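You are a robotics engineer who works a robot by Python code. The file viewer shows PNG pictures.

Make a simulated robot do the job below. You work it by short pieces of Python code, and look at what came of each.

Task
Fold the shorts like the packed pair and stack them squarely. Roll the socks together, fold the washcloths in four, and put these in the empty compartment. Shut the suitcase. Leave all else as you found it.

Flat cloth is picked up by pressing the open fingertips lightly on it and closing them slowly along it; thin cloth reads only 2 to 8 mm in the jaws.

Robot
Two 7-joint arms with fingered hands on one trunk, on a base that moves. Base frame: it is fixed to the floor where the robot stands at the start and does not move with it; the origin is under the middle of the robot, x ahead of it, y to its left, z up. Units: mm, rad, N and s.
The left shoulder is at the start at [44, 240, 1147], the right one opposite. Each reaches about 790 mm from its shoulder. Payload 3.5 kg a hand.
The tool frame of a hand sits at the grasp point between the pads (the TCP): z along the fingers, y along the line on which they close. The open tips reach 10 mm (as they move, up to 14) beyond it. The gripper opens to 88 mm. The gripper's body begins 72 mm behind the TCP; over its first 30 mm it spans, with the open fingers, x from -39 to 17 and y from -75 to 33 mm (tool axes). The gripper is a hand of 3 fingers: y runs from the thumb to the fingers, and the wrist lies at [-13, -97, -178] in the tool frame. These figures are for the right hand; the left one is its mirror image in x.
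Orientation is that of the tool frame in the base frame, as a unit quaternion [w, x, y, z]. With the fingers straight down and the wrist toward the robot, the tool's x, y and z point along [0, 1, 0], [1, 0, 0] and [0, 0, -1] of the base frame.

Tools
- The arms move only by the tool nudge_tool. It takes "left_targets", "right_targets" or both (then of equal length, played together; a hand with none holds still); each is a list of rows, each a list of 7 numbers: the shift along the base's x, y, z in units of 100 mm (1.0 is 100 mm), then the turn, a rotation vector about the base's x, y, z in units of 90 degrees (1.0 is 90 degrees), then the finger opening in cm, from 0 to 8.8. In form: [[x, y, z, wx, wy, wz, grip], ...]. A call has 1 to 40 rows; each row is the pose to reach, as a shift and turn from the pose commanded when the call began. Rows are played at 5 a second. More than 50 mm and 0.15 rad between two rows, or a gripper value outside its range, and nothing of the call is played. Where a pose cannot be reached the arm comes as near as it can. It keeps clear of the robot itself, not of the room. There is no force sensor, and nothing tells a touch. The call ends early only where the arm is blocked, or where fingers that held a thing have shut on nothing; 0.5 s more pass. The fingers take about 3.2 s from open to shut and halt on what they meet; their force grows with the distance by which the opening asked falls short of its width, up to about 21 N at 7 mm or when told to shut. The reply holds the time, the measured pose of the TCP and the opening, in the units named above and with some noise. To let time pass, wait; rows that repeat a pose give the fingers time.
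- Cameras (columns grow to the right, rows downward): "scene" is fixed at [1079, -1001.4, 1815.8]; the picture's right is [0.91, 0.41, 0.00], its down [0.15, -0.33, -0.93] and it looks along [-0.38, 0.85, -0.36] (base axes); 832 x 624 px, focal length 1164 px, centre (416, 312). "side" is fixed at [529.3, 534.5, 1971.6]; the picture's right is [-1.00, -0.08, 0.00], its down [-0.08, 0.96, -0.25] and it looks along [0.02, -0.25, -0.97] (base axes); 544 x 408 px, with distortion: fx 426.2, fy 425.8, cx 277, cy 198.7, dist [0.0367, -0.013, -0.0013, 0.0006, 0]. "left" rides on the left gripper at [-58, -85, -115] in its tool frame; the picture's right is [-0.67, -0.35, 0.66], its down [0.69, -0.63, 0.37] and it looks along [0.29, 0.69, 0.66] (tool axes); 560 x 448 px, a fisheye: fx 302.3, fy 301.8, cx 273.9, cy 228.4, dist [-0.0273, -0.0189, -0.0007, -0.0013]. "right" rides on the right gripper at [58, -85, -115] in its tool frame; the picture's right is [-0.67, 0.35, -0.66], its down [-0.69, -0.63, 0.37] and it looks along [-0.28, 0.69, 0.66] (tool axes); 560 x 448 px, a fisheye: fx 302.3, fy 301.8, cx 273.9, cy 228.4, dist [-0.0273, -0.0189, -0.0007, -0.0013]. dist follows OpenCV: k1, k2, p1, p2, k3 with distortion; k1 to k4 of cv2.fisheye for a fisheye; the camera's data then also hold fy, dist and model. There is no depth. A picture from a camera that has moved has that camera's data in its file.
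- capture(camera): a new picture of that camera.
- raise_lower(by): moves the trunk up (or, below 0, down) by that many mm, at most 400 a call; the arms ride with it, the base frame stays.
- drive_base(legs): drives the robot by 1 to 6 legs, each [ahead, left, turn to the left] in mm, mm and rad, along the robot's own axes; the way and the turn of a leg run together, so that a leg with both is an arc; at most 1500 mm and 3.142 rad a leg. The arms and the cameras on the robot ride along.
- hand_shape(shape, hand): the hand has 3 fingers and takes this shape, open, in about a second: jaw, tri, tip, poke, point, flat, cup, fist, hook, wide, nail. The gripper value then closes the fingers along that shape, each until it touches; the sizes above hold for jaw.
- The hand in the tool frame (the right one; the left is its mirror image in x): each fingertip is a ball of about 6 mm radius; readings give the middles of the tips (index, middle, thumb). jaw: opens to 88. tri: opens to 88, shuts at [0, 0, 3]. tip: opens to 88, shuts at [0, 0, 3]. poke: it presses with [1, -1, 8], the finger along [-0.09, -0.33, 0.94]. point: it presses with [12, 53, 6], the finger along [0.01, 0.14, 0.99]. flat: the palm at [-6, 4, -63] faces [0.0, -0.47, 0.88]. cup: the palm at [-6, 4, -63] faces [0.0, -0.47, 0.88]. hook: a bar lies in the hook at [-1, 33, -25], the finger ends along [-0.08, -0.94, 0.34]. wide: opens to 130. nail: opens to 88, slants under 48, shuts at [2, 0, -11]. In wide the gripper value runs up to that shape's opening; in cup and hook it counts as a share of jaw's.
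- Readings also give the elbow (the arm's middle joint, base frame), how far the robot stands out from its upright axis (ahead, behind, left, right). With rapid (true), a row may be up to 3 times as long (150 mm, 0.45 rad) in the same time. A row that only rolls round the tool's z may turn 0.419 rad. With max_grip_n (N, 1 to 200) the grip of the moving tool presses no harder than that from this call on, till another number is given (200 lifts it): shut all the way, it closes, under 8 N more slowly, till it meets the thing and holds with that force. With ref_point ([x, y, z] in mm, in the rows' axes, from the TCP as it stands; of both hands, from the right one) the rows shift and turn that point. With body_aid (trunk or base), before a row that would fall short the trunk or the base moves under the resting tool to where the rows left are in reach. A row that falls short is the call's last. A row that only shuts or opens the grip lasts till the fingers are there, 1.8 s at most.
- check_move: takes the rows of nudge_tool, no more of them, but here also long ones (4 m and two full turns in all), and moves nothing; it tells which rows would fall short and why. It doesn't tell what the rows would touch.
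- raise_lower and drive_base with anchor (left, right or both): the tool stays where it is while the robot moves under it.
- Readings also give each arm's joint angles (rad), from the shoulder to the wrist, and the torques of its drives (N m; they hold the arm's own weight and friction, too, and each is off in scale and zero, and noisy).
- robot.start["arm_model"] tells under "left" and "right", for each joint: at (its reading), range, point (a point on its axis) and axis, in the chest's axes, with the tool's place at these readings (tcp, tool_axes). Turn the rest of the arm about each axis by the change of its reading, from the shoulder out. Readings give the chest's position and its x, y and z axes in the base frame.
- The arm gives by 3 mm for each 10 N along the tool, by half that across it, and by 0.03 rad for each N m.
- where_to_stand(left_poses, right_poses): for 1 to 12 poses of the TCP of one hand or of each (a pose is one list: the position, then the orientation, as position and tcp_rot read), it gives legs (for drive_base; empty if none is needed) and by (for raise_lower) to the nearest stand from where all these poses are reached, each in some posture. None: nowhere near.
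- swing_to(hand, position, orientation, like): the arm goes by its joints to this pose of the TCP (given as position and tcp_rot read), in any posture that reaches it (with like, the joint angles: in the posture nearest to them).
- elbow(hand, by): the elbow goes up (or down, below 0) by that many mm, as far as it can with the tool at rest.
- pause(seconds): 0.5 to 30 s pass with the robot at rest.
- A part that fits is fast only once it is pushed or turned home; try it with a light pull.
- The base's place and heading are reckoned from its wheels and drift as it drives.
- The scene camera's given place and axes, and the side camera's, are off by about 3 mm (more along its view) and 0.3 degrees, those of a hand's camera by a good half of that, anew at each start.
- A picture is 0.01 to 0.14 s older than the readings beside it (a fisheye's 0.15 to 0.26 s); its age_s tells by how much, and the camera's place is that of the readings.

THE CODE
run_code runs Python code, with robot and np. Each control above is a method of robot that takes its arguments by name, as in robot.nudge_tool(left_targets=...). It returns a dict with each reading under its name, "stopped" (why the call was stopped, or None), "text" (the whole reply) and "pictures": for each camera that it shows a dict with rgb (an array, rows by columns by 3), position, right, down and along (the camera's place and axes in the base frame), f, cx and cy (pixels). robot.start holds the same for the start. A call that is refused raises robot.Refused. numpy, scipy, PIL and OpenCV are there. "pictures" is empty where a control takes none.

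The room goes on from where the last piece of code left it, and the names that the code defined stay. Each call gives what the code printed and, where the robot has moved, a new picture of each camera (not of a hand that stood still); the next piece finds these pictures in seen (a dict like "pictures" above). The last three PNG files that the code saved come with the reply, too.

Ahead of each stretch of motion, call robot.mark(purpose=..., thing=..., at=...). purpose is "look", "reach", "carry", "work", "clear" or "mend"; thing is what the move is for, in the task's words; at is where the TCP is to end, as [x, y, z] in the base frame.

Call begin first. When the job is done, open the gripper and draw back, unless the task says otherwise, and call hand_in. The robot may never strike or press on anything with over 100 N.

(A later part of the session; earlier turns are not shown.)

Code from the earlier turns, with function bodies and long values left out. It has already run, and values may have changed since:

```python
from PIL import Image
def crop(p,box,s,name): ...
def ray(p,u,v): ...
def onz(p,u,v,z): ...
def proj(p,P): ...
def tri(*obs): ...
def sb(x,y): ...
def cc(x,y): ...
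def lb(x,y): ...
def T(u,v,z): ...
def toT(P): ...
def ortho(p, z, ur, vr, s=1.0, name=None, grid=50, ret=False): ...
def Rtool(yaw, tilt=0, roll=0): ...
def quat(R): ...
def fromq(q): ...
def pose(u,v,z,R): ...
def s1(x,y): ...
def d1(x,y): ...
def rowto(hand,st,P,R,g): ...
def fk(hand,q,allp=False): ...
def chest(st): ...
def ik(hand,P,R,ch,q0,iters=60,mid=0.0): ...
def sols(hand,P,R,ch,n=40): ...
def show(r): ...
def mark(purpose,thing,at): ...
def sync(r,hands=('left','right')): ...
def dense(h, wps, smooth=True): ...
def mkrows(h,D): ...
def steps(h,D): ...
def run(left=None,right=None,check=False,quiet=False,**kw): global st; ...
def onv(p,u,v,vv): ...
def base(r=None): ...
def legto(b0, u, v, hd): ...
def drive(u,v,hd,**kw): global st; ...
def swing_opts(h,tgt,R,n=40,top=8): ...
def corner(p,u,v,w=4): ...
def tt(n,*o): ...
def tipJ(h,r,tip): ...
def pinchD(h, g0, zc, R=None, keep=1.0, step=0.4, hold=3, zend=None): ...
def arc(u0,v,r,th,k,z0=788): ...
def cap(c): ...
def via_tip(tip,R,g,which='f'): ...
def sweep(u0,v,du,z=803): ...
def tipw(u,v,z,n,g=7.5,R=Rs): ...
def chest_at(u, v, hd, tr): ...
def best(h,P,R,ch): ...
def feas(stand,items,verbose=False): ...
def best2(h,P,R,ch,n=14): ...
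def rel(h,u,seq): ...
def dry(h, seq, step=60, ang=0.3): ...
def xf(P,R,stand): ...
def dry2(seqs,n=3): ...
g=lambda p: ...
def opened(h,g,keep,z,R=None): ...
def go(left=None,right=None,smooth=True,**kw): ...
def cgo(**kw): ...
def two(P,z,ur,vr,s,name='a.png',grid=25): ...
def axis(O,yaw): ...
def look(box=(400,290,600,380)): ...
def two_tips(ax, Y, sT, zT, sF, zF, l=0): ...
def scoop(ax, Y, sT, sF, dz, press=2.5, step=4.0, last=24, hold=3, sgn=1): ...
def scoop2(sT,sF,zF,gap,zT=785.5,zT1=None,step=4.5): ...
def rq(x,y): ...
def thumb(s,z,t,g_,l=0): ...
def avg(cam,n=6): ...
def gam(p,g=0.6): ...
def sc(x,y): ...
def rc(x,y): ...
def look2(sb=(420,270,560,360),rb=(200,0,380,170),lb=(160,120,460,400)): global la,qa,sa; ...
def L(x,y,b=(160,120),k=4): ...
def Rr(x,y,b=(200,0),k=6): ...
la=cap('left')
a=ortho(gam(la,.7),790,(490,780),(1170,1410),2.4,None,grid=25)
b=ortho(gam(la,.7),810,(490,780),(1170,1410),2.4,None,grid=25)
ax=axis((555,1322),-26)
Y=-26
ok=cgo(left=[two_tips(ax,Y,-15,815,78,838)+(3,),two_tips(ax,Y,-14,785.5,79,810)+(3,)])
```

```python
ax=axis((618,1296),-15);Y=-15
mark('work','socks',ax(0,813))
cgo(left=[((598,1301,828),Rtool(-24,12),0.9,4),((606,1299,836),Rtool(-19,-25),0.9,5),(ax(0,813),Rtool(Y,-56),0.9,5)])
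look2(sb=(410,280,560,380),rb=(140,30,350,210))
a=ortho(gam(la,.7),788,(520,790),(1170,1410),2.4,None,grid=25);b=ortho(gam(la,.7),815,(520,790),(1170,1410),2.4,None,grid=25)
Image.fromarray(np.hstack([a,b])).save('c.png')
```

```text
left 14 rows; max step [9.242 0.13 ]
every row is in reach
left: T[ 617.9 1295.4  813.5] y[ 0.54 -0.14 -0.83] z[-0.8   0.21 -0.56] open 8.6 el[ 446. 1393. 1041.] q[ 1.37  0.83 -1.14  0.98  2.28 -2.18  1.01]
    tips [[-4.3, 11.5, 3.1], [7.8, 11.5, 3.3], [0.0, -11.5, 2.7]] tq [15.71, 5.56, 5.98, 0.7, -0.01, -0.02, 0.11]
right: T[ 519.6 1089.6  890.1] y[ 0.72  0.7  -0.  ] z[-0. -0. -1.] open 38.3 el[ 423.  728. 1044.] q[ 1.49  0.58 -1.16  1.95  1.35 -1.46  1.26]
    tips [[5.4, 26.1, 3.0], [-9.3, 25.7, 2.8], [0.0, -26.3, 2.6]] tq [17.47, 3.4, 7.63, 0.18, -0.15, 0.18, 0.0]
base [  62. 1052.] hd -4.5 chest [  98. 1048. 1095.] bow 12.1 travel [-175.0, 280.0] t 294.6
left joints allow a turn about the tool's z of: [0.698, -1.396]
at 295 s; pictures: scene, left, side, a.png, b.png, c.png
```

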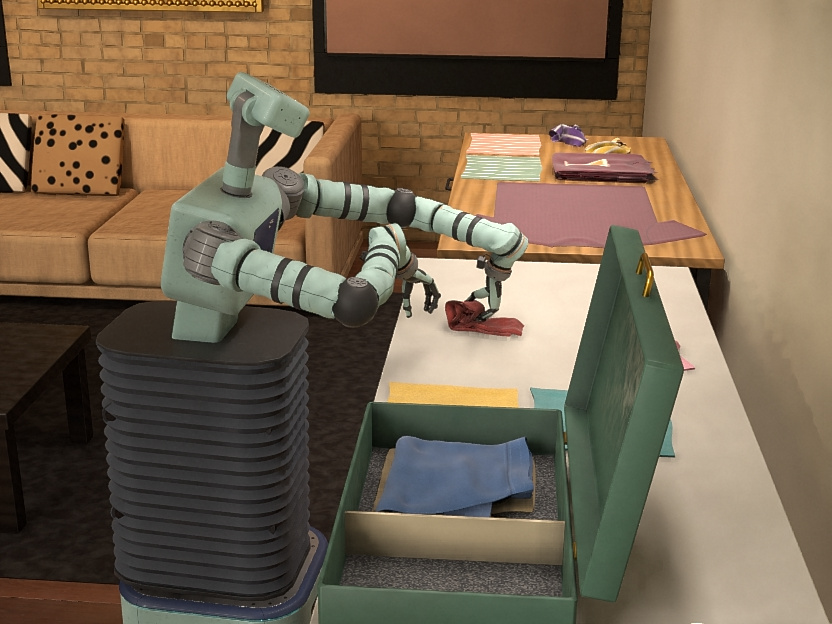

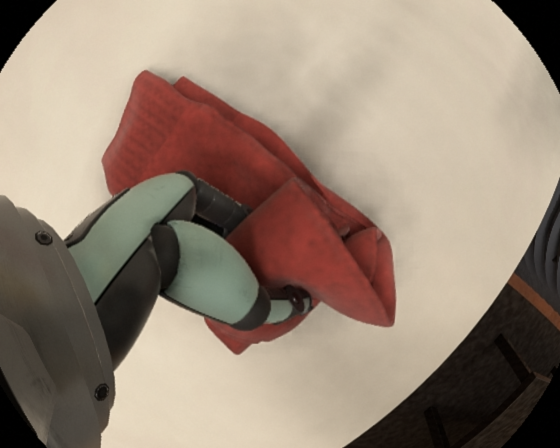

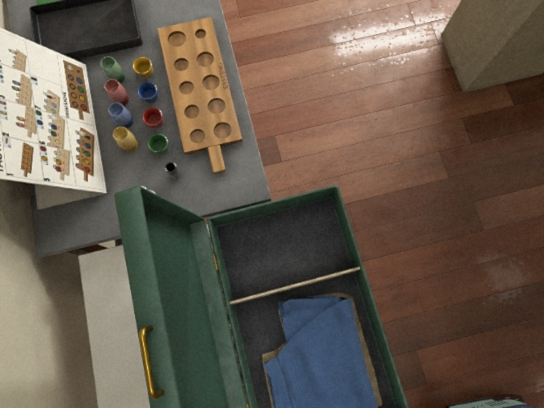

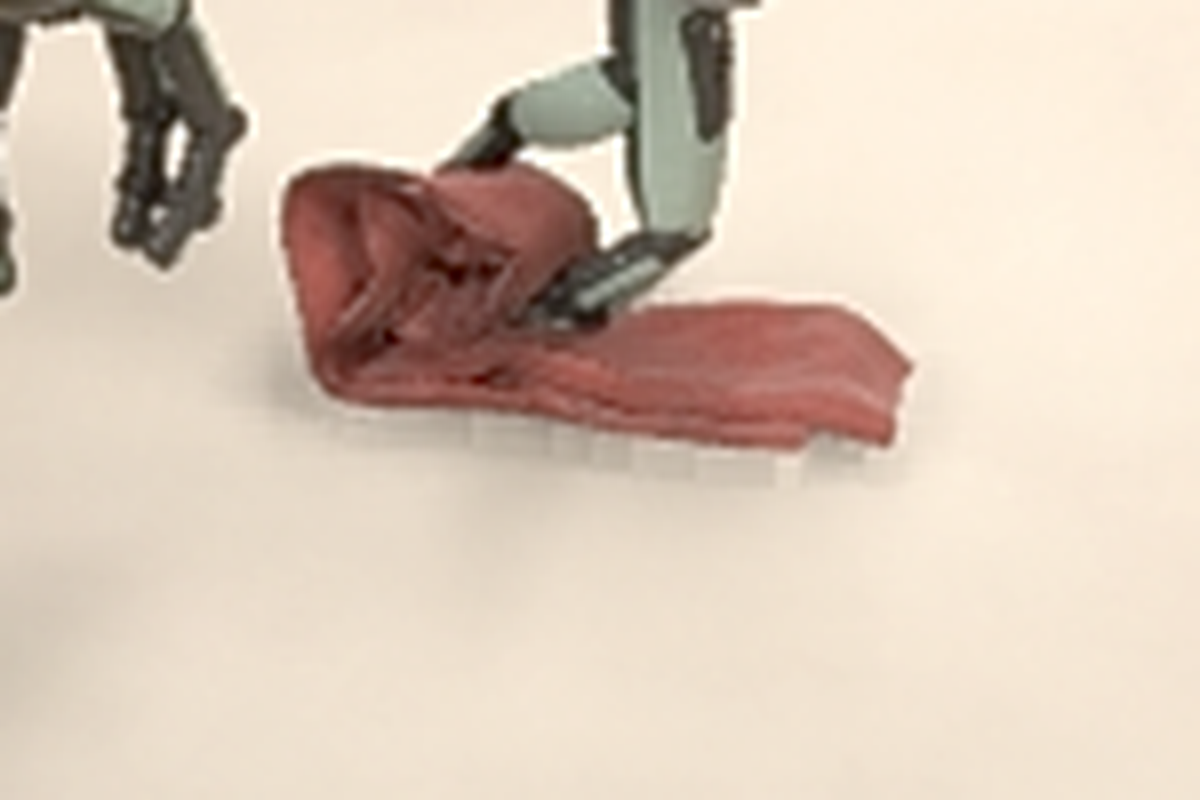

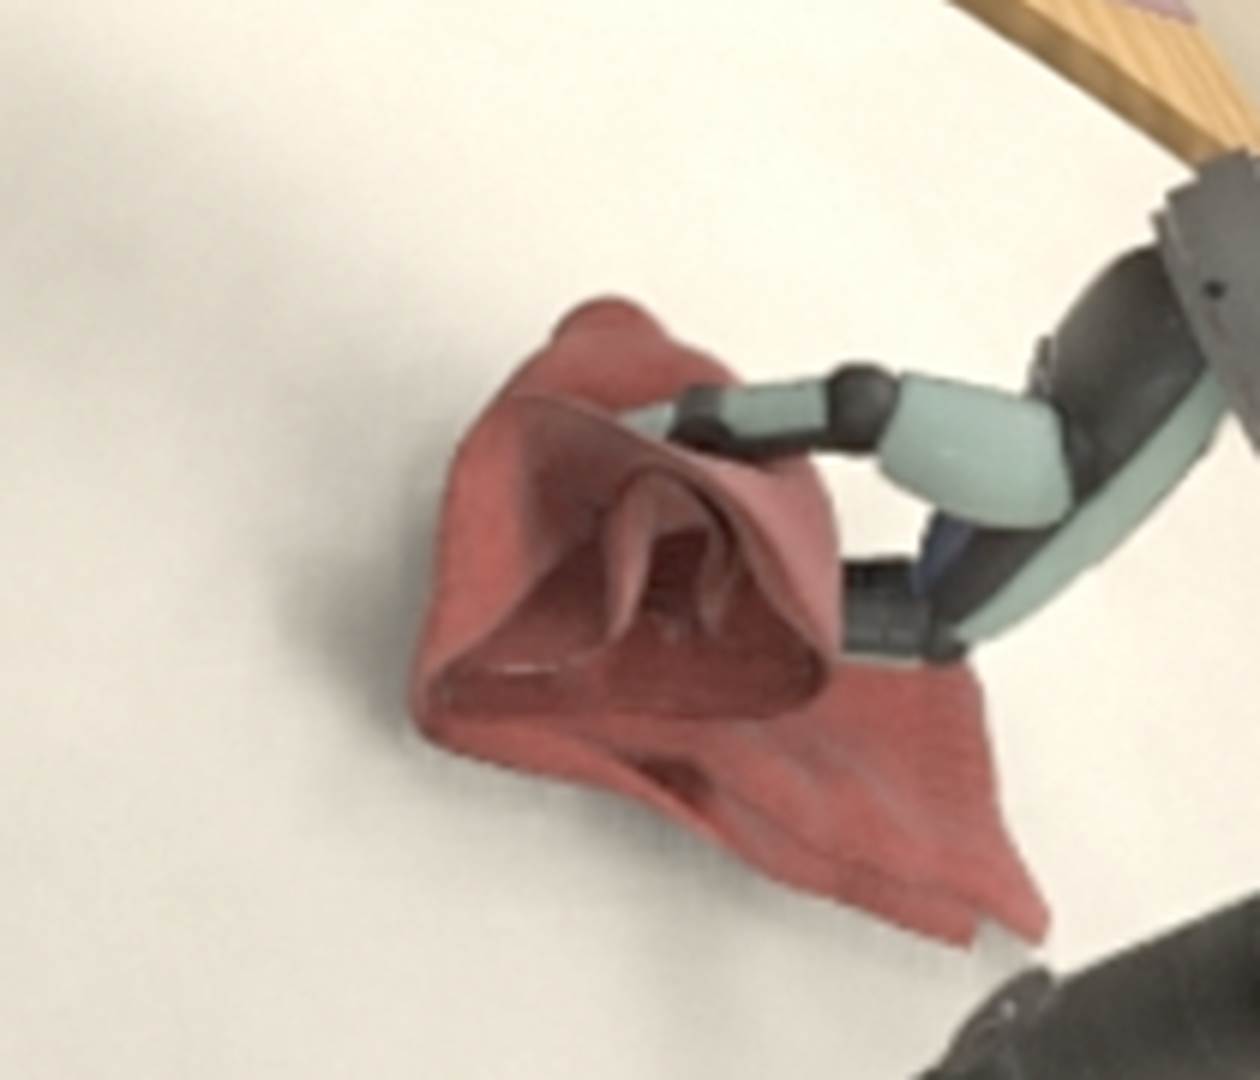

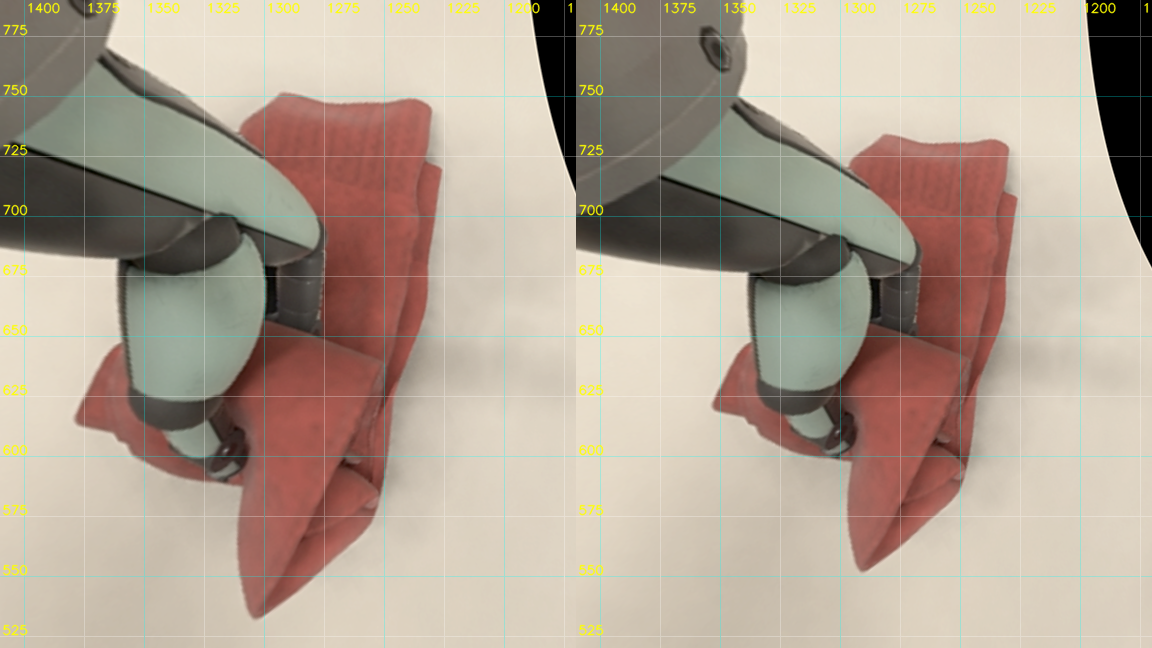

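```python
mark('work','socks',ax(25,807))
cgo(left=[two_tips(ax,Y,3,820,24,799)+(3,),two_tips(ax,Y,8,810,38,798)+(2,),two_tips(ax,Y,9,808,62,798)+(3,),two_tips(ax,Y,10,858,74,850)+(3,),two_tips(ax,Y,-25,868,60,874)+(3,)])
look2(sb=(410,280,560,380),rb=(140,30,350,210))
a=ortho(gam(la,.7),790,(520,790),(1170,1410),2.4,None,grid=25);b=ortho(gam(la,.7),815,(520,790),(1170,1410),2.4,None,grid=25)
Image.fromarray(np.hstack([a,b])).save('c.png')
```

```text
left 15 rows; max step [22.809  0.135]
every row is in reach
left: T[ 635.2 1291.7  874.5] y[ 0.96 -0.25  0.07] z[ 0.07 -0.02 -1.  ] open 73.3 el[ 326. 1535. 1052.] q[ 0.9   1.34 -0.71  1.99  1.28 -1.18  1.1 ]
    tips [[-4.9, 41.1, 3.6], [9.5, 42.4, 3.5], [0.2, -44.4, 2.4]] tq [10.63, 6.68, 6.65, 0.62, -0.18, 0.06, 0.1]
right: T[ 519.6 1089.8  890. ] y[ 0.72  0.7  -0.  ] z[-0. -0. -1.] open 38.3 el[ 423.  728. 1044.] q[ 1.48  0.58 -1.16  1.94  1.36 -1.46  1.26]
    tips [[5.4, 26.1, 3.0], [-9.3, 25.7, 2.8], [0.0, -26.3, 2.6]] tq [17.75, 3.02, 7.48, 0.0, -0.16, 0.13, 0.0]
base [  62. 1052.] hd -4.5 chest [  97. 1049. 1095.] bow 12.0 travel [-175.0, 280.0] t 298.5
left joints allow a turn about the tool's z of: [2.269, -1.222]
at 299 s; pictures: scene, left, side, a.png, b.png, c.png
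```

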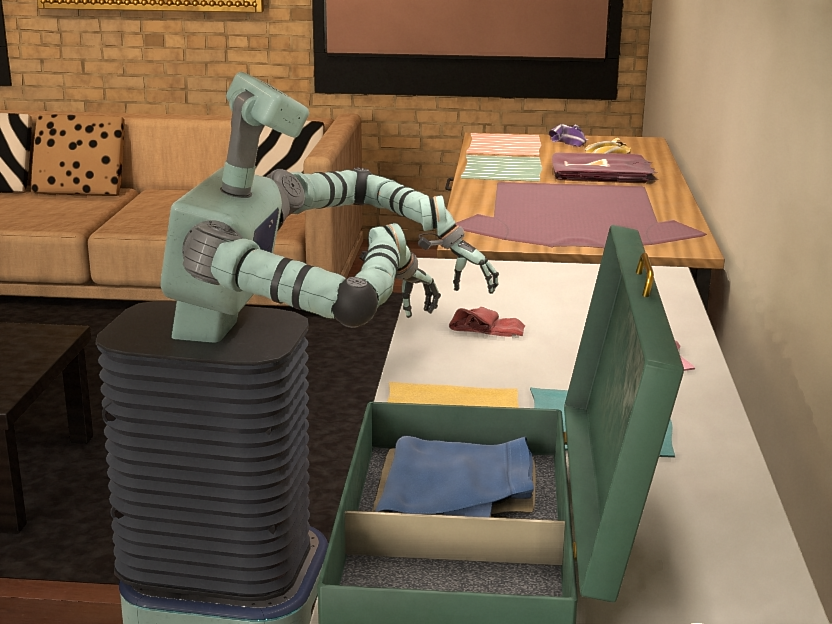

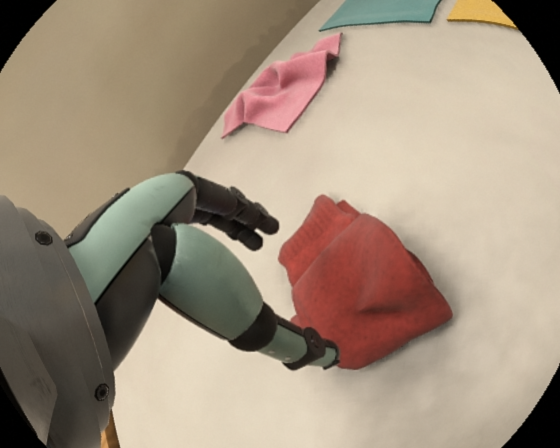

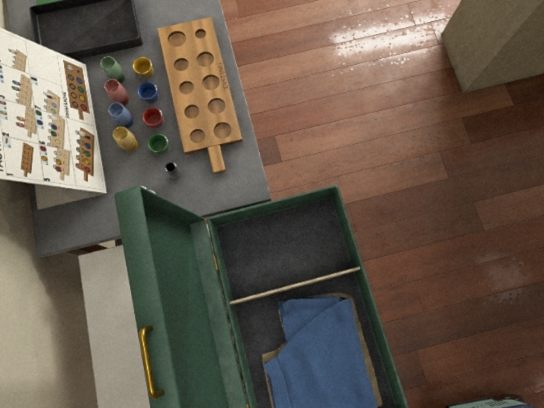

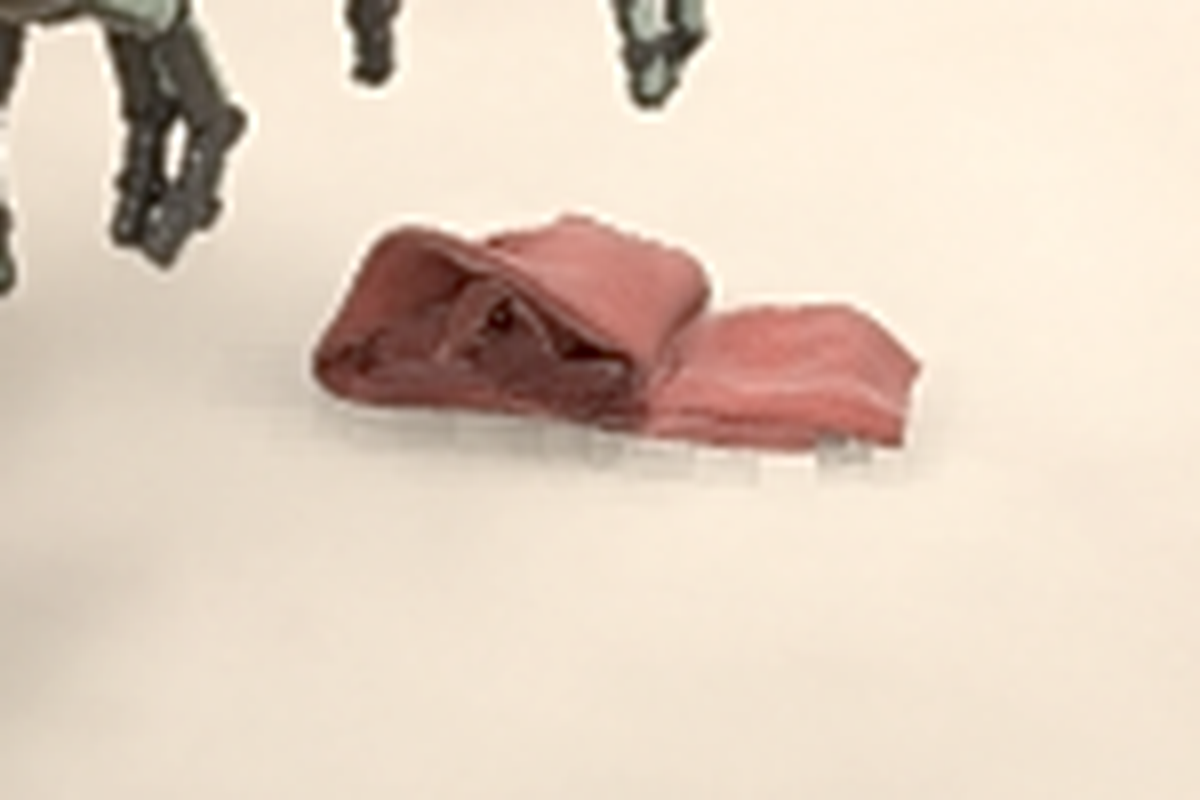

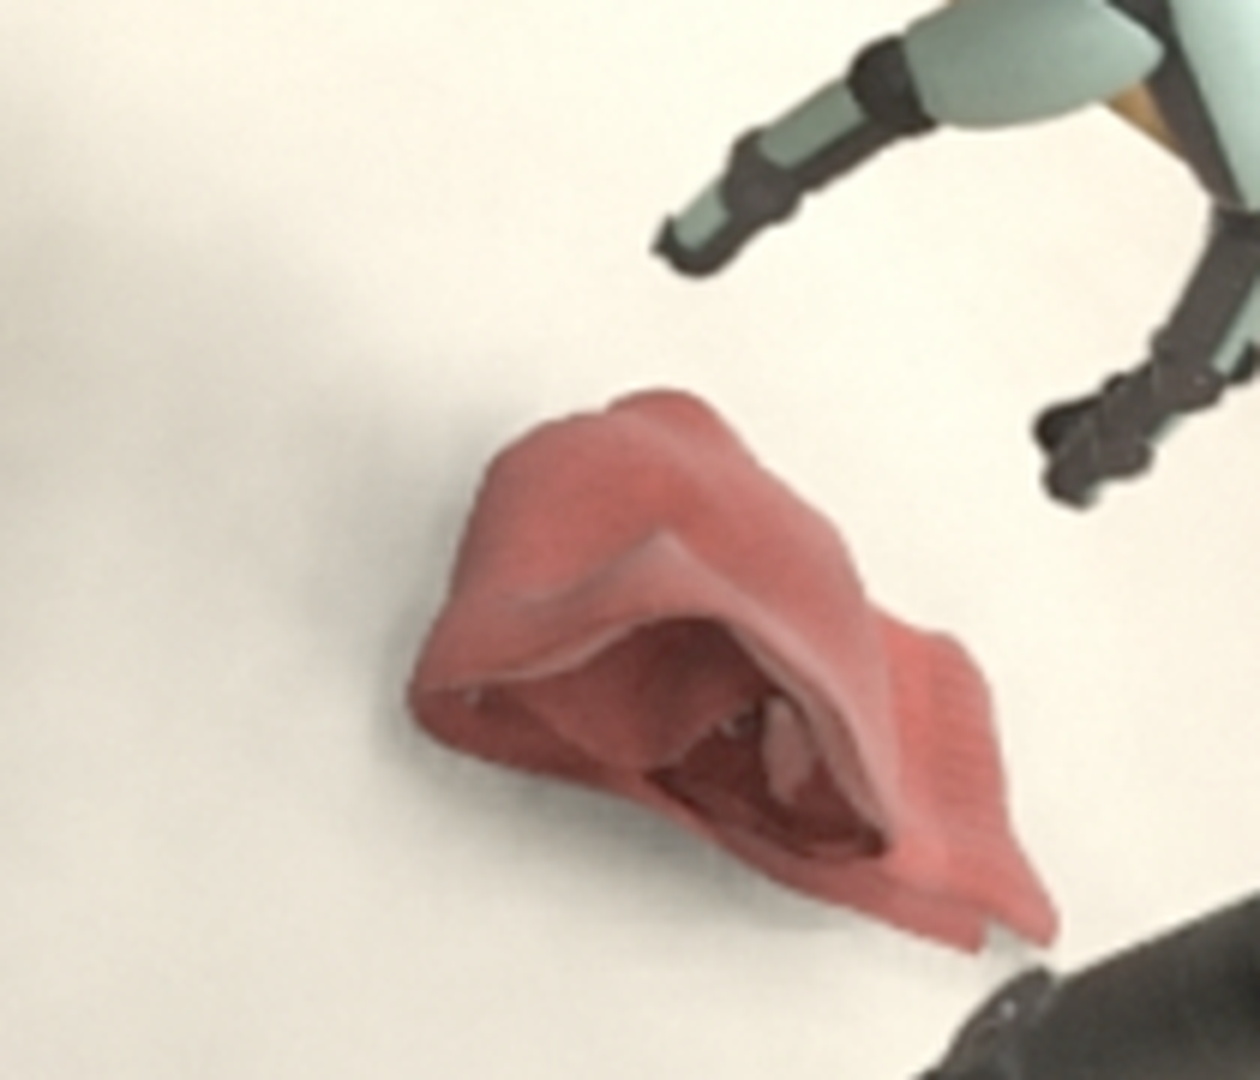

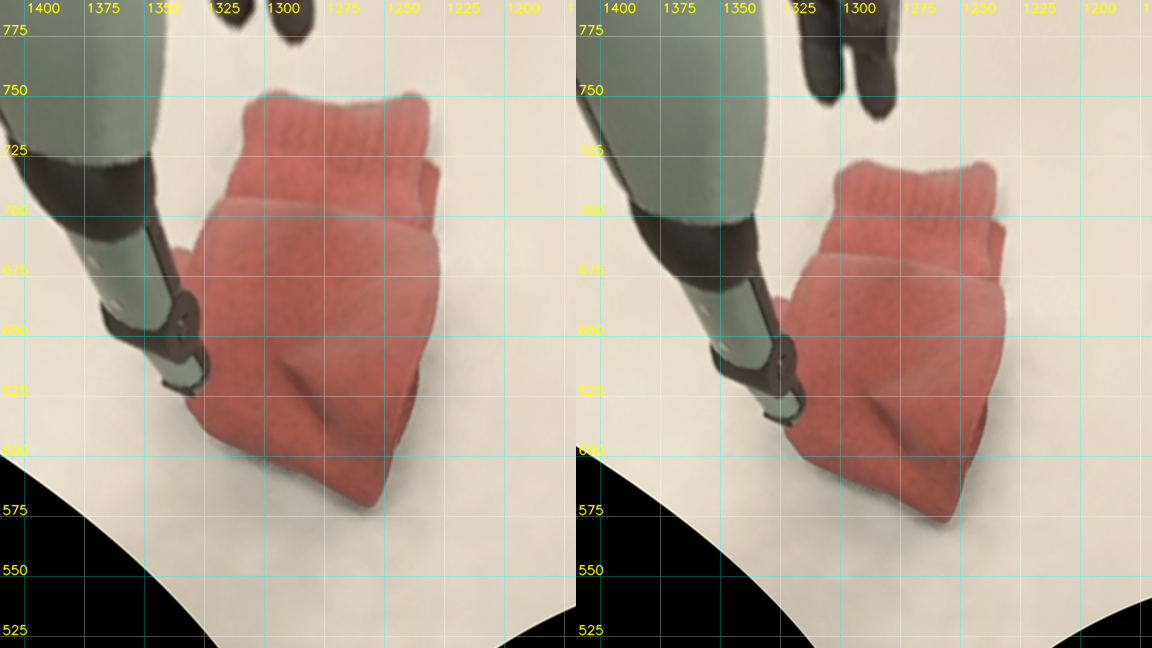

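```python
a0=axis((597,1294),-14)
def post(roll=-35): return (a0(-13,793,2),Rtool(70,0,roll))
print(toT(Rtool(70,0,-35).as_matrix()[:,2]).round(2))
items=[('right',)+post(),('left',a0(74,803),Rtool(-12,-38)),('left',a0(20,808),Rtool(-14,-50)),('left',(725,1272,790),Rtool(-8,-3)),('left',(630,1290,835),Rtool(-12,40)),('left',(905,1195,790),Rtool(-20,10)),('right',(950,975,790),Rtool(20,10))]
for sd in [(170,1053,-4.5,175),(170,1080,0,175),(150,1080,0,175),(185,1080,0,175),(185,1080,0,100)]:
    print(sd,feas(sd,items))
sd=(170,1080,0,175)
print(dry2({'left':[(a0(74,803),Rtool(-12,-38),sd),(a0(20,808),Rtool(-14,-50),sd)],'right':[post()+(sd,),post()+(sd,)]}))
```

```text
[ 0.54 -0.2  -0.82]
(170, 1053, -4.5, 175) [0.18, 0.83, 0.7, 0.6, 0.13, 1.07, -1.0]
(170, 1080, 0, 175) [0.35, 0.9, 0.69, 0.67, 0.14, 0.9, -1.0]
(150, 1080, 0, 175) [0.37, 0.88, 0.67, 0.76, 0.19, 0.69, -1.0]
(185, 1080, 0, 175) [0.34, 0.84, 0.7, 0.61, 0.1, 1.02, 0.52]
(185, 1080, 0, 100) [0.42, 0.6, 0.47, 0.34, -1.0, 1.06, 1.13]
every row is in reach
at 299 s; pictures: scene, side
```

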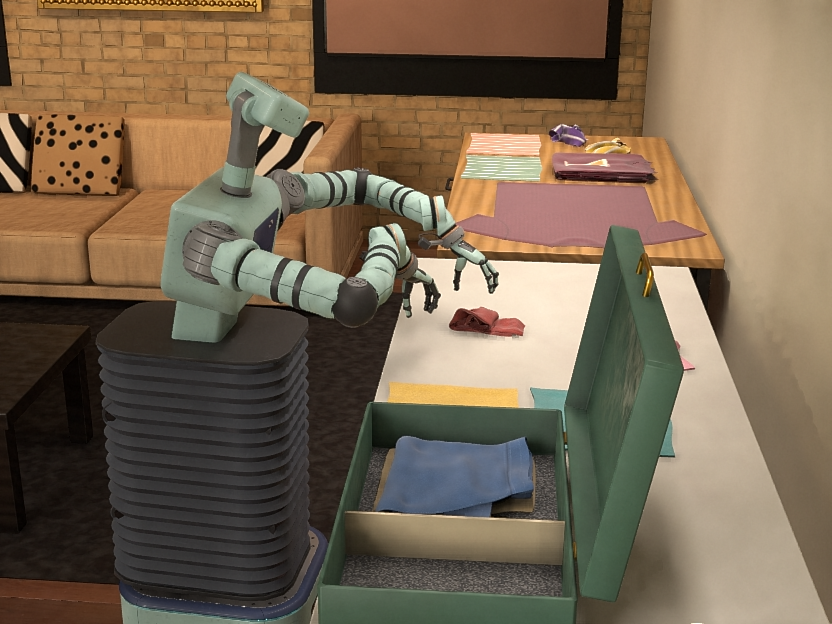

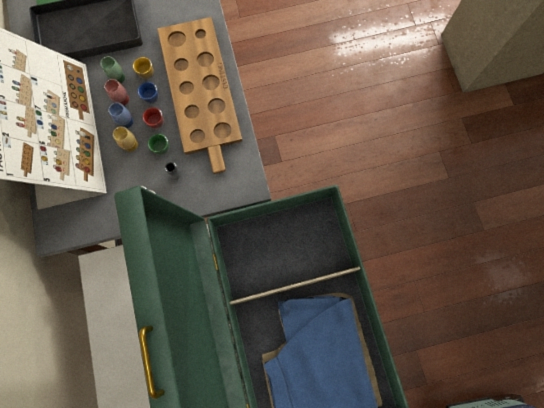

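```python
mark('reach','socks',(670,1277,830))
drive(170,1080,0,anchor='both')
qa=avg('right',2);la=avg('left',2)
a=ortho(gam(la,.7),790,(520,790),(1170,1410),2.4,None,grid=25);b=ortho(gam(qa,.7),790,(520,790),(1170,1410),2.4,None,grid=25)
Image.fromarray(np.hstack([a,b])).save('c.png')
```

```text
leg [106.839  31.747   0.079]
left: T[ 631.6 1290.5  874.9] y[ 0.96 -0.26  0.07] z[ 0.07 -0.02 -1.  ] open 73.4 el[ 387. 1583. 1048.] q[ 0.86  1.35 -0.73  2.37  1.19 -1.38  1.42]
    tips [[-4.9, 41.1, 3.6], [8.9, 42.8, 2.5], [0.2, -44.4, 2.4]] tq [9.08, 5.61, 6.29, 0.7, -0.35, 0.09, 0.07]
right: T[ 517.1 1088.5  890.6] y[0.72 0.69 0.  ] z[ 0.  0. -1.] open 38.3 el[ 541.  740. 1054.] q[ 1.47  0.74 -1.23  2.44  1.33 -1.71  1.77]
    tips [[5.4, 26.1, 3.0], [-9.3, 25.7, 2.8], [0.0, -26.3, 2.6]] tq [14.13, 2.35, 6.3, -0.34, -0.24, 0.06, -0.07]
base [ 166. 1077.] hd -0.2 chest [ 202. 1077. 1095.] bow 12.1 travel [-175.0, 280.0] t 302.1
at 302 s; pictures: scene, side, c.png
```

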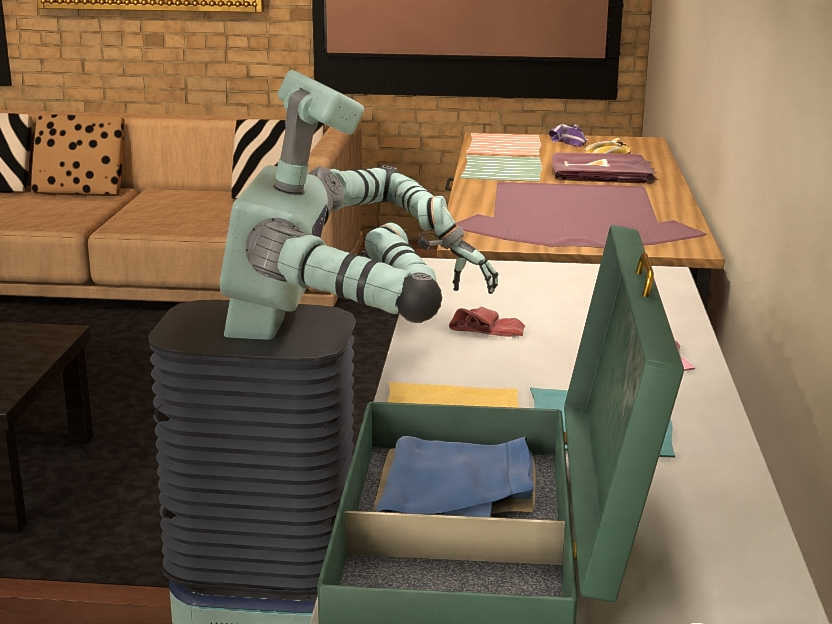

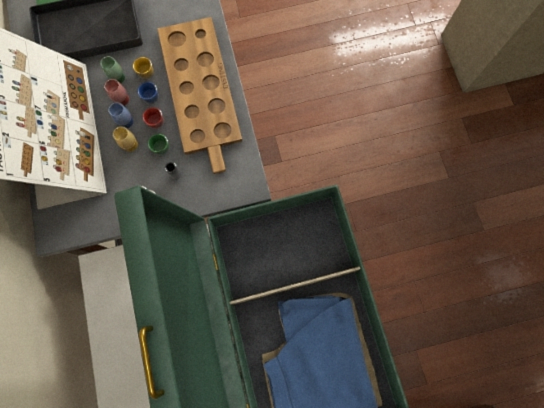

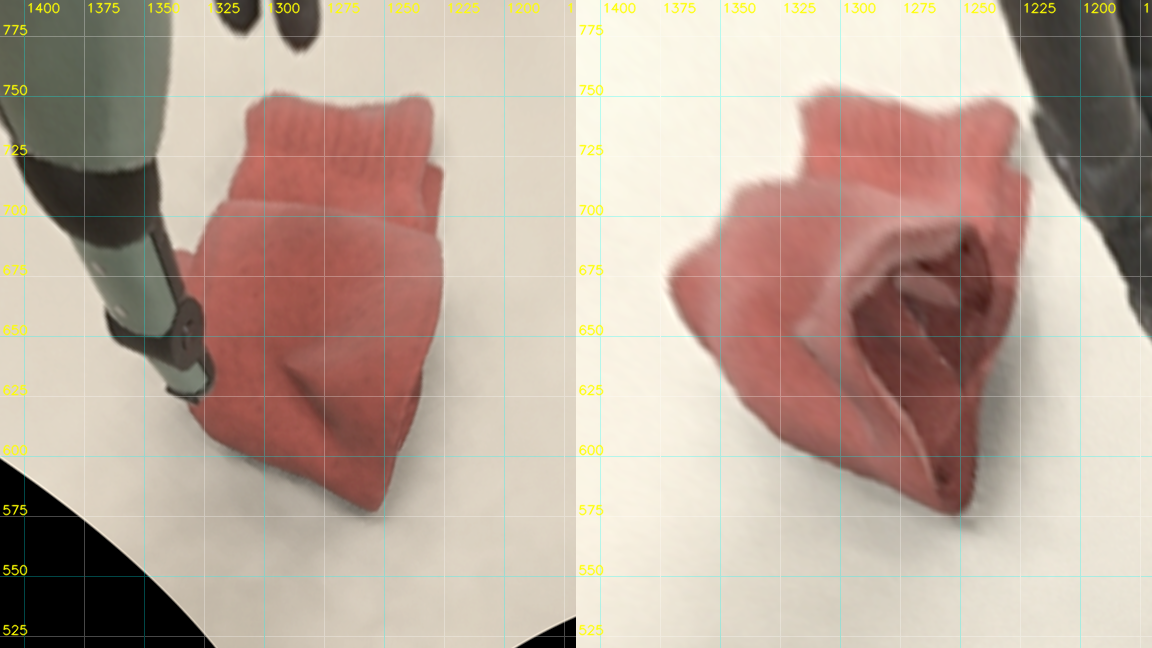

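```python
ax=axis((597,1293),-12);Y=-12
mark('mend','socks',ax(75,803))
Rp=Rtool(66,0,-35)
WL=[two_tips(ax,Y,58,862,112,835)+(4,),two_tips(ax,Y,62,828,111,797)+(5,),(None,None,None,3)]
WR=[((530,1150,875),Rtool(54,0,-15),4.2,4),((560,1275,820),Rp,4.5,5),((581,1296,794),Rp,4.5,3)]
ok=cgo(left=WL,right=WR)
if ok:
    D=[two_tips(ax,Y,62+4*f,828-19*f,111-27*f,797) for f in np.linspace(0,1,9)[1:]]
    D+=[(D[-1][0],D[-1][1],0.4)]*2
    run(D)
look2(sb=(410,280,560,380),rb=(160,100,400,340))
```

```text
left 12 rows; max step [19.506  0.134]
right 12 rows; max step [33.12   0.081]
every row is in reach
left: T[ 683.2 1275.1  814.8] y[ 0.83 -0.18 -0.53] z[-0.52  0.11 -0.85] open 45.9 el[ 494. 1491. 1031.] q[ 1.25  0.96 -1.03  1.64  1.86 -1.8   1.26]
    tips [[-5.0, 28.2, 3.9], [8.4, 29.1, 2.6], [-0.1, -29.9, 2.9]] tq [13.76, 4.94, 7.13, 1.32, -0.06, 0.04, 0.05]
right: T[ 581.  1296.7  793.7] y[ 0.41  0.91 -0.  ] z[ 0.52 -0.24 -0.82] open 43.6 el[ 520.  976. 1022.] q[ 1.62 -0.06 -1.57  1.49  0.9  -1.56  1.25]
    tips [[5.9, 28.8, 2.7], [-8.7, 27.7, 2.8], [-0.2, -28.7, 3.1]] tq [15.09, 1.79, 6.96, 0.14, -0.39, -0.1, 0.0]
base [ 166. 1078.] hd -0.2 chest [ 203. 1078. 1095.] bow 12.1 travel [-175.0, 280.0] t 304.8
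left joints allow a turn about the tool's z of: [1.571, -1.745]
right joints allow a turn about the tool's z of: [0.698, -1.047]
left: T[ 671.7 1277.7  805.2] y[ 0.81 -0.17 -0.56] z[-0.54  0.12 -0.83] open 7.4 el[ 491. 1494. 1028.] q[ 1.23  0.96 -1.04  1.66  1.86 -1.8   1.26]
    tips [[-1.2, 7.5, 2.8], [8.8, 7.3, 2.3], [0.3, -6.7, 1.5]] tq [13.4, 4.85, 6.91, 1.17, -0.1, -0.03, 0.07]
right: T[ 580.9 1296.6  794. ] y[0.41 0.91 0.  ] z[ 0.52 -0.23 -0.82] open 43.6 el[ 521.  975. 1022.] q[ 1.62 -0.06 -1.57  1.49  0.9  -1.56  1.25]
    tips [[5.9, 28.8, 2.7], [-8.7, 27.7, 2.8], [-0.2, -28.7, 3.1]] tq [15.35, 1.25, 7.0, 0.0, -0.31, -0.13, -0.02]
base [ 166. 1078.] hd -0.2 chest [ 203. 1078. 1095.] bow 12.1 travel [-175.0, 280.0] t 307.4
left joints allow a turn about the tool's z of: [1.571, -1.745]
at 308 s; pictures: scene, right, left, side, a.png, b.png, c.png
```

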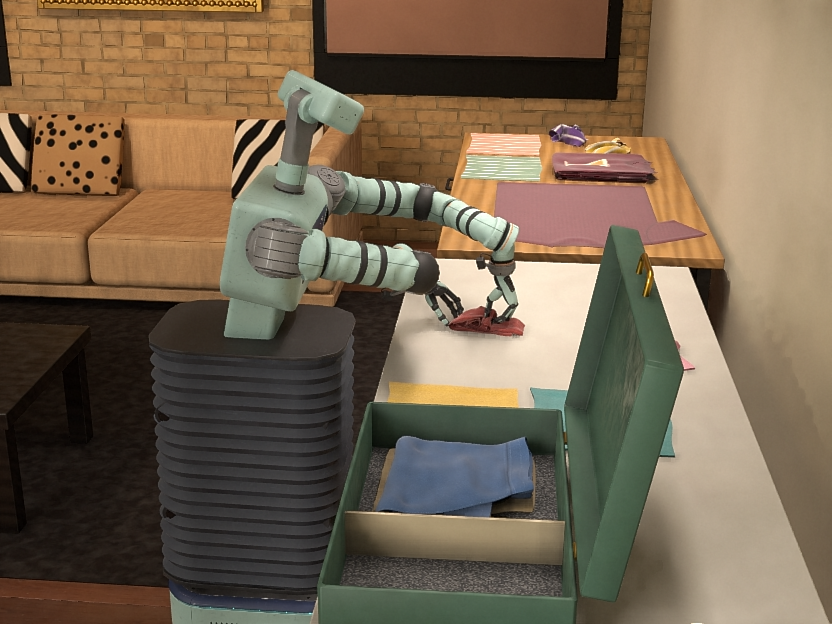

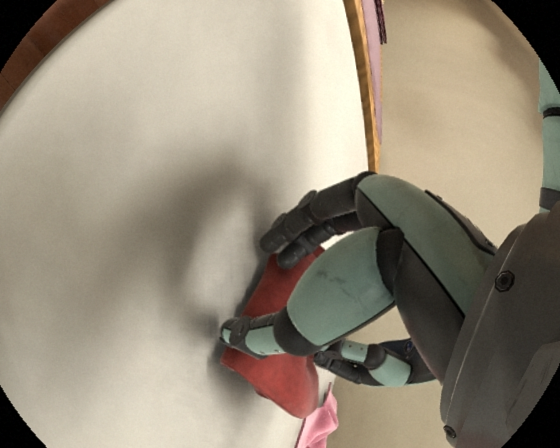

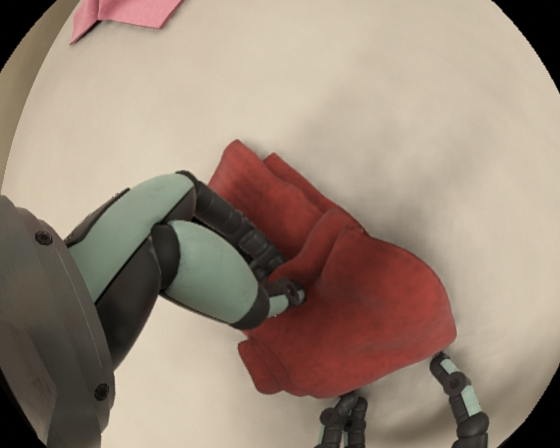

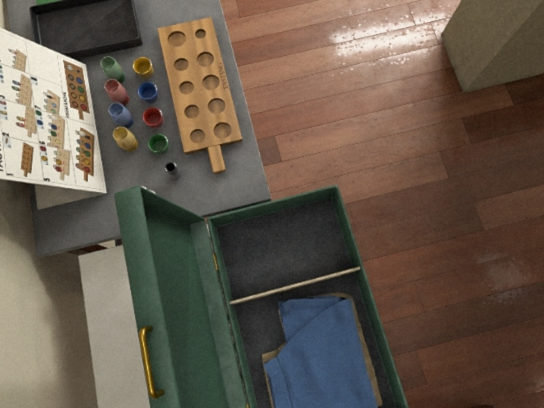

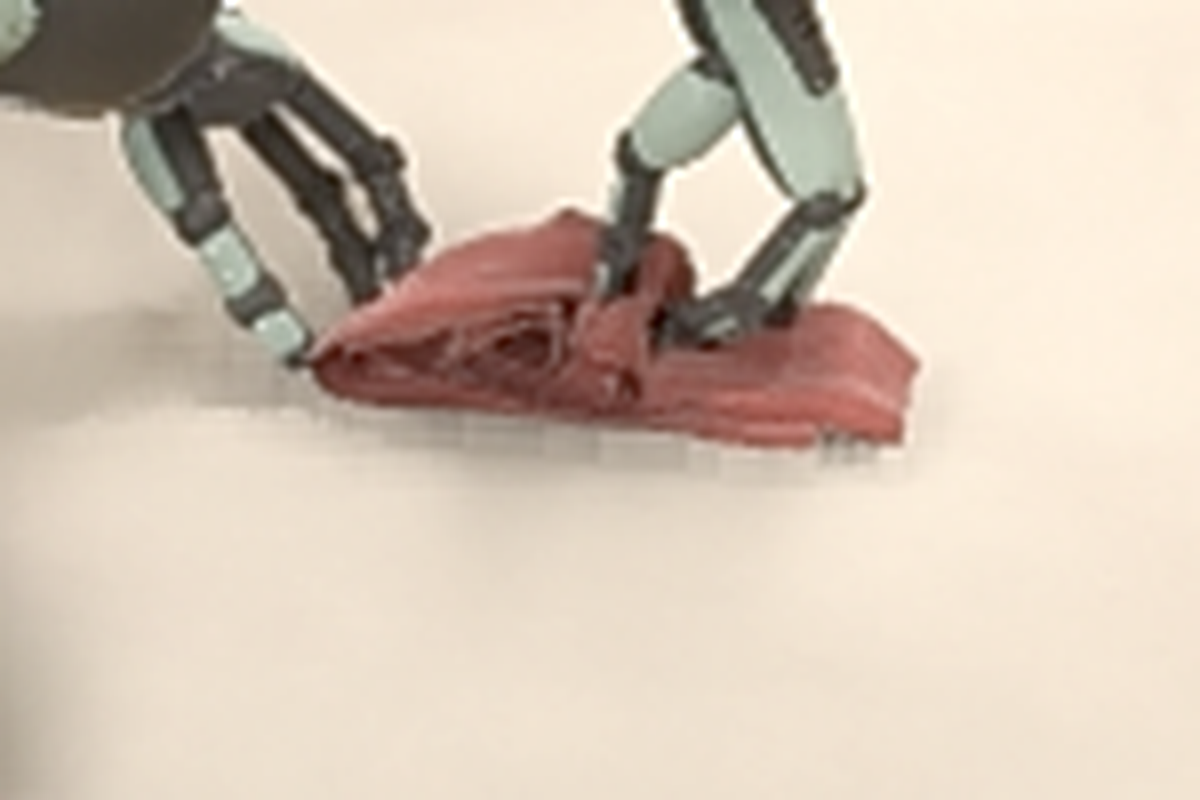

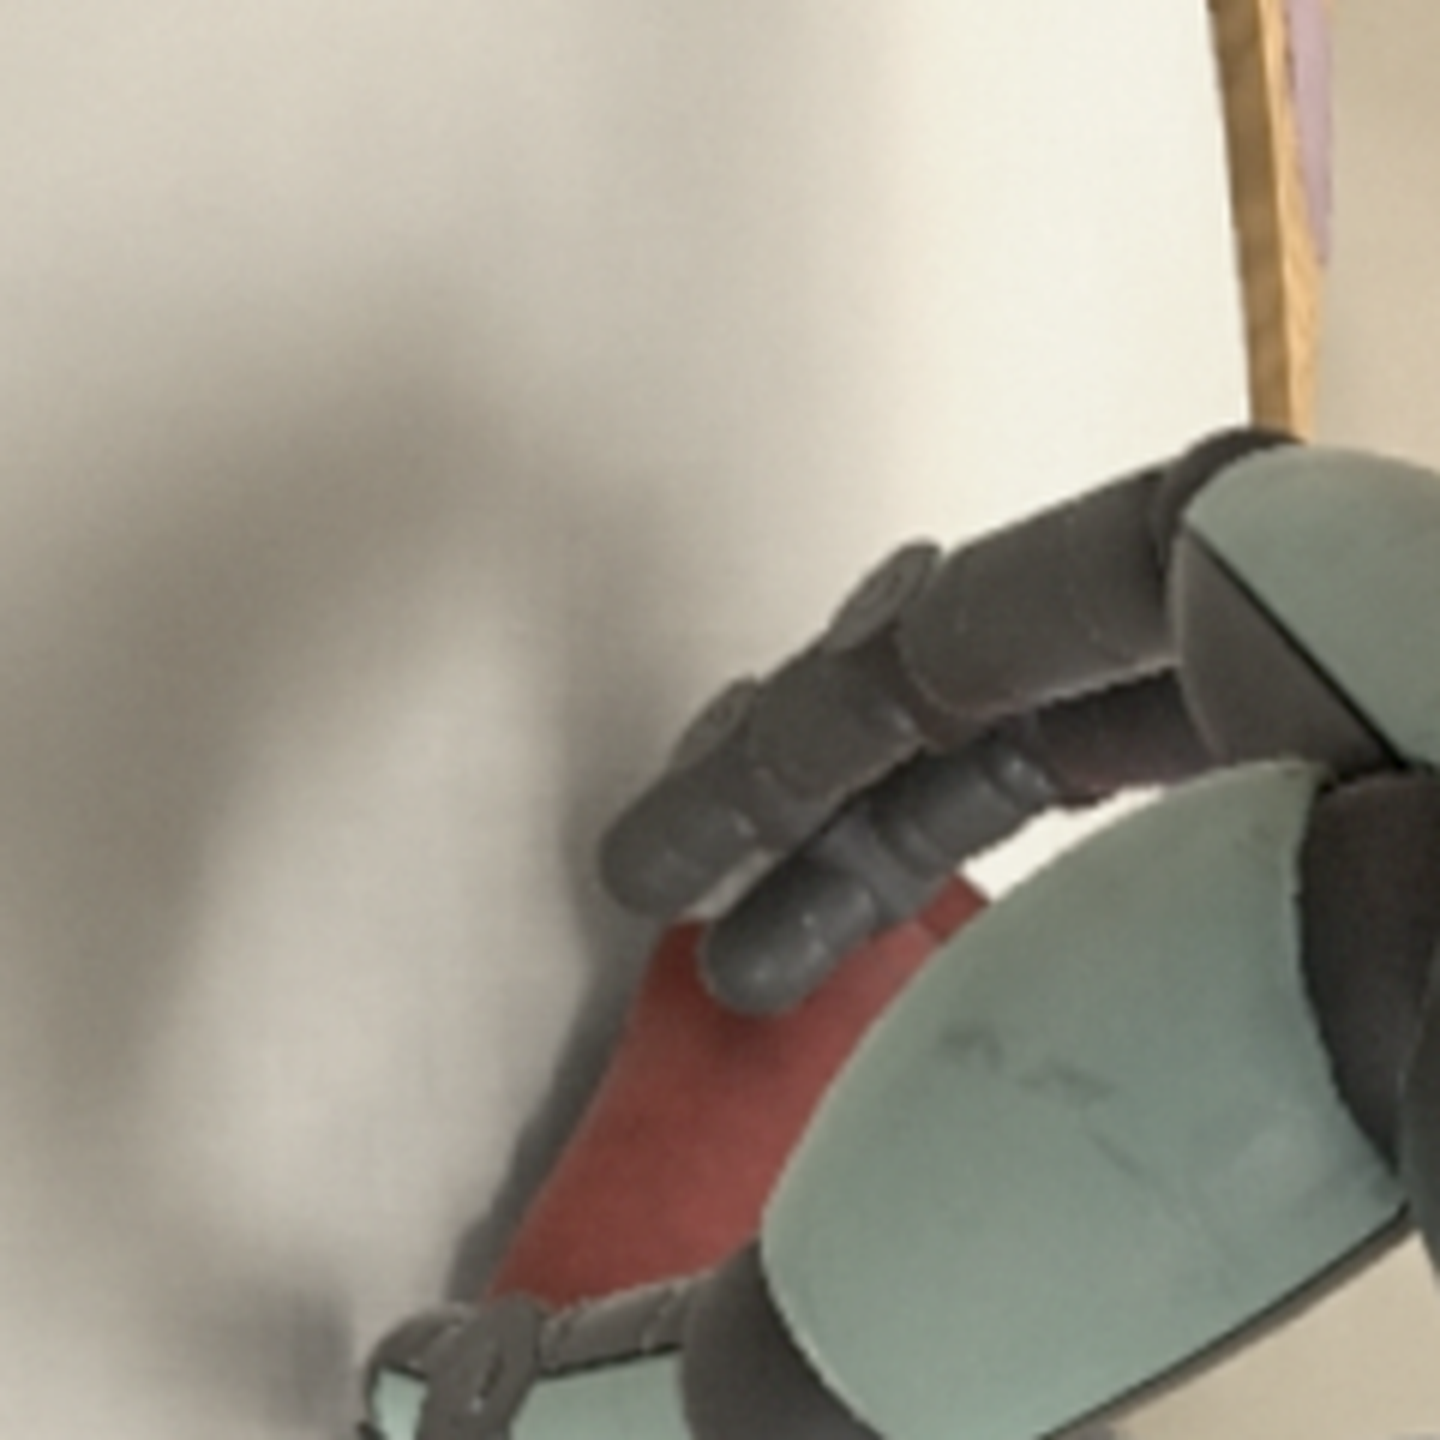

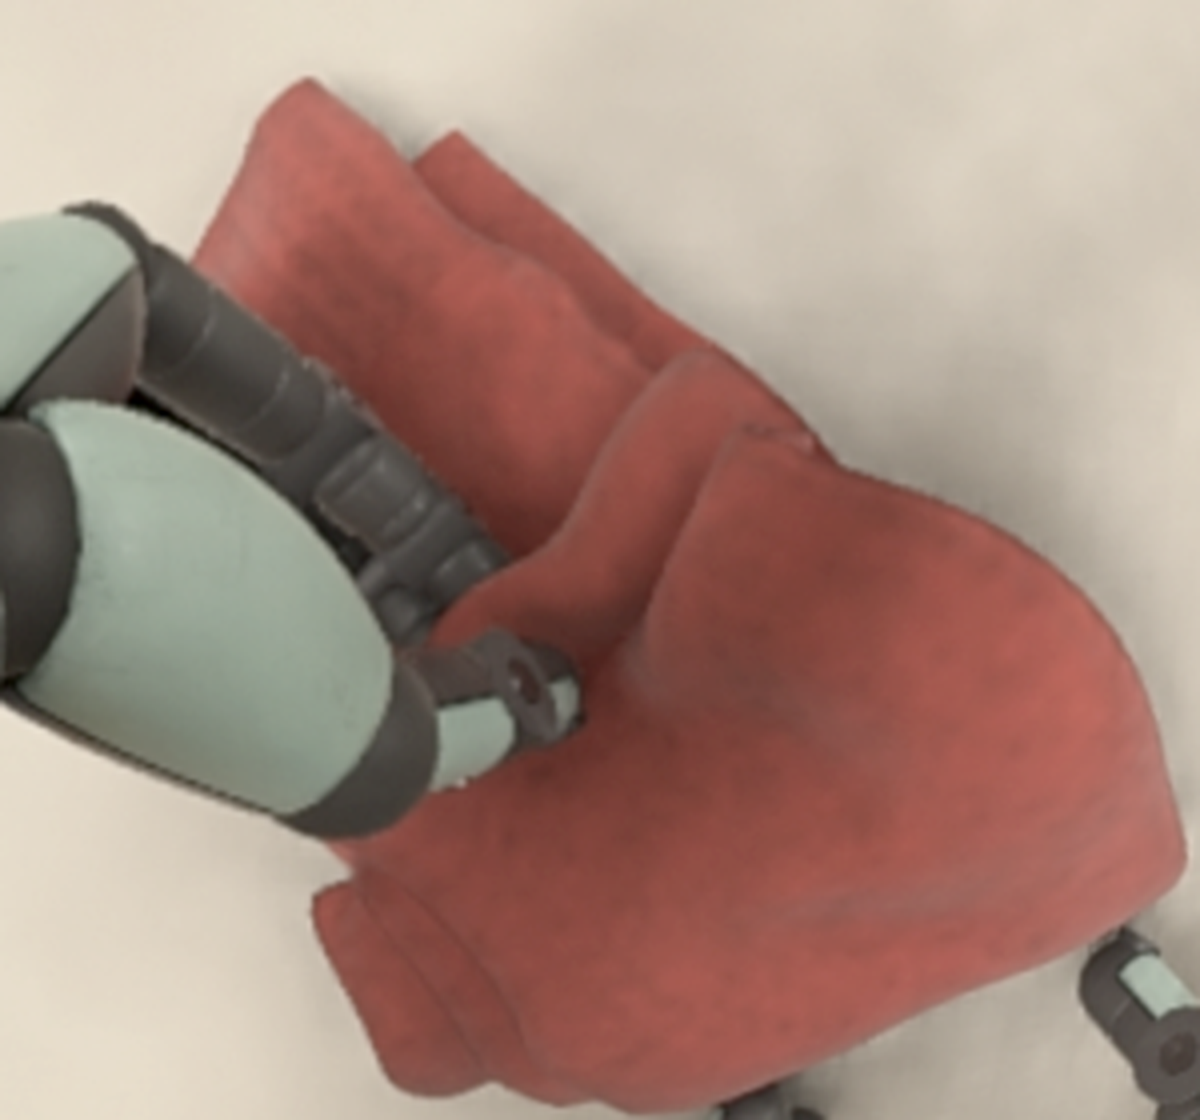

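```python
mark('mend','socks',ax(28,808,-5))
cgo(left=[(ax(64,811,-2),Rtool(-13,-38),0.4,2),(ax(28,808,-6),Rtool(-16,-48),0.4,6)],right=[((582,1296,791.5),None,None,2),(None,None,None,6)])
look2(sb=(410,280,560,380),rb=(160,200,400,440),lb=(160,100,460,400))
```

```text
left 8 rows; max step [8.433 0.039]
right 8 rows; max step [1.346 0.   ]
every row is in reach
left: T[ 623.1 1281.4  807.9] y[ 0.64 -0.18 -0.74] z[-0.71  0.21 -0.67] open 3.1 el[ 499. 1488. 1039.] q[ 1.29  0.96 -1.16  1.65  2.13 -1.96  1.31]
    tips [[-5.6, 7.4, 3.6], [9.1, 7.9, 2.5], [0.0, -10.4, 2.5]] tq [13.62, 4.26, 6.44, 1.28, 0.2, -0.1, 0.1]
right: T[ 581.4 1296.7  792.2] y[0.41 0.91 0.  ] z[ 0.53 -0.23 -0.82] open 44.3 el[ 520.  975. 1021.] q[ 1.62 -0.06 -1.57  1.48  0.89 -1.55  1.25]
    tips [[5.9, 27.4, 4.0], [-8.7, 27.7, 2.8], [-0.2, -28.7, 3.1]] tq [14.62, 2.12, 6.17, -0.05, -0.08, -0.07, 0.01]
base [ 166. 1078.] hd -0.2 chest [ 203. 1078. 1095.] bow 12.1 travel [-175.0, 280.0] t 309.8
left joints allow a turn about the tool's z of: [1.222, -1.571]
right joints allow a turn about the tool's z of: [0.698, -1.047]
at 310 s; pictures: scene, left, side, a.png, b.png, c.png
```

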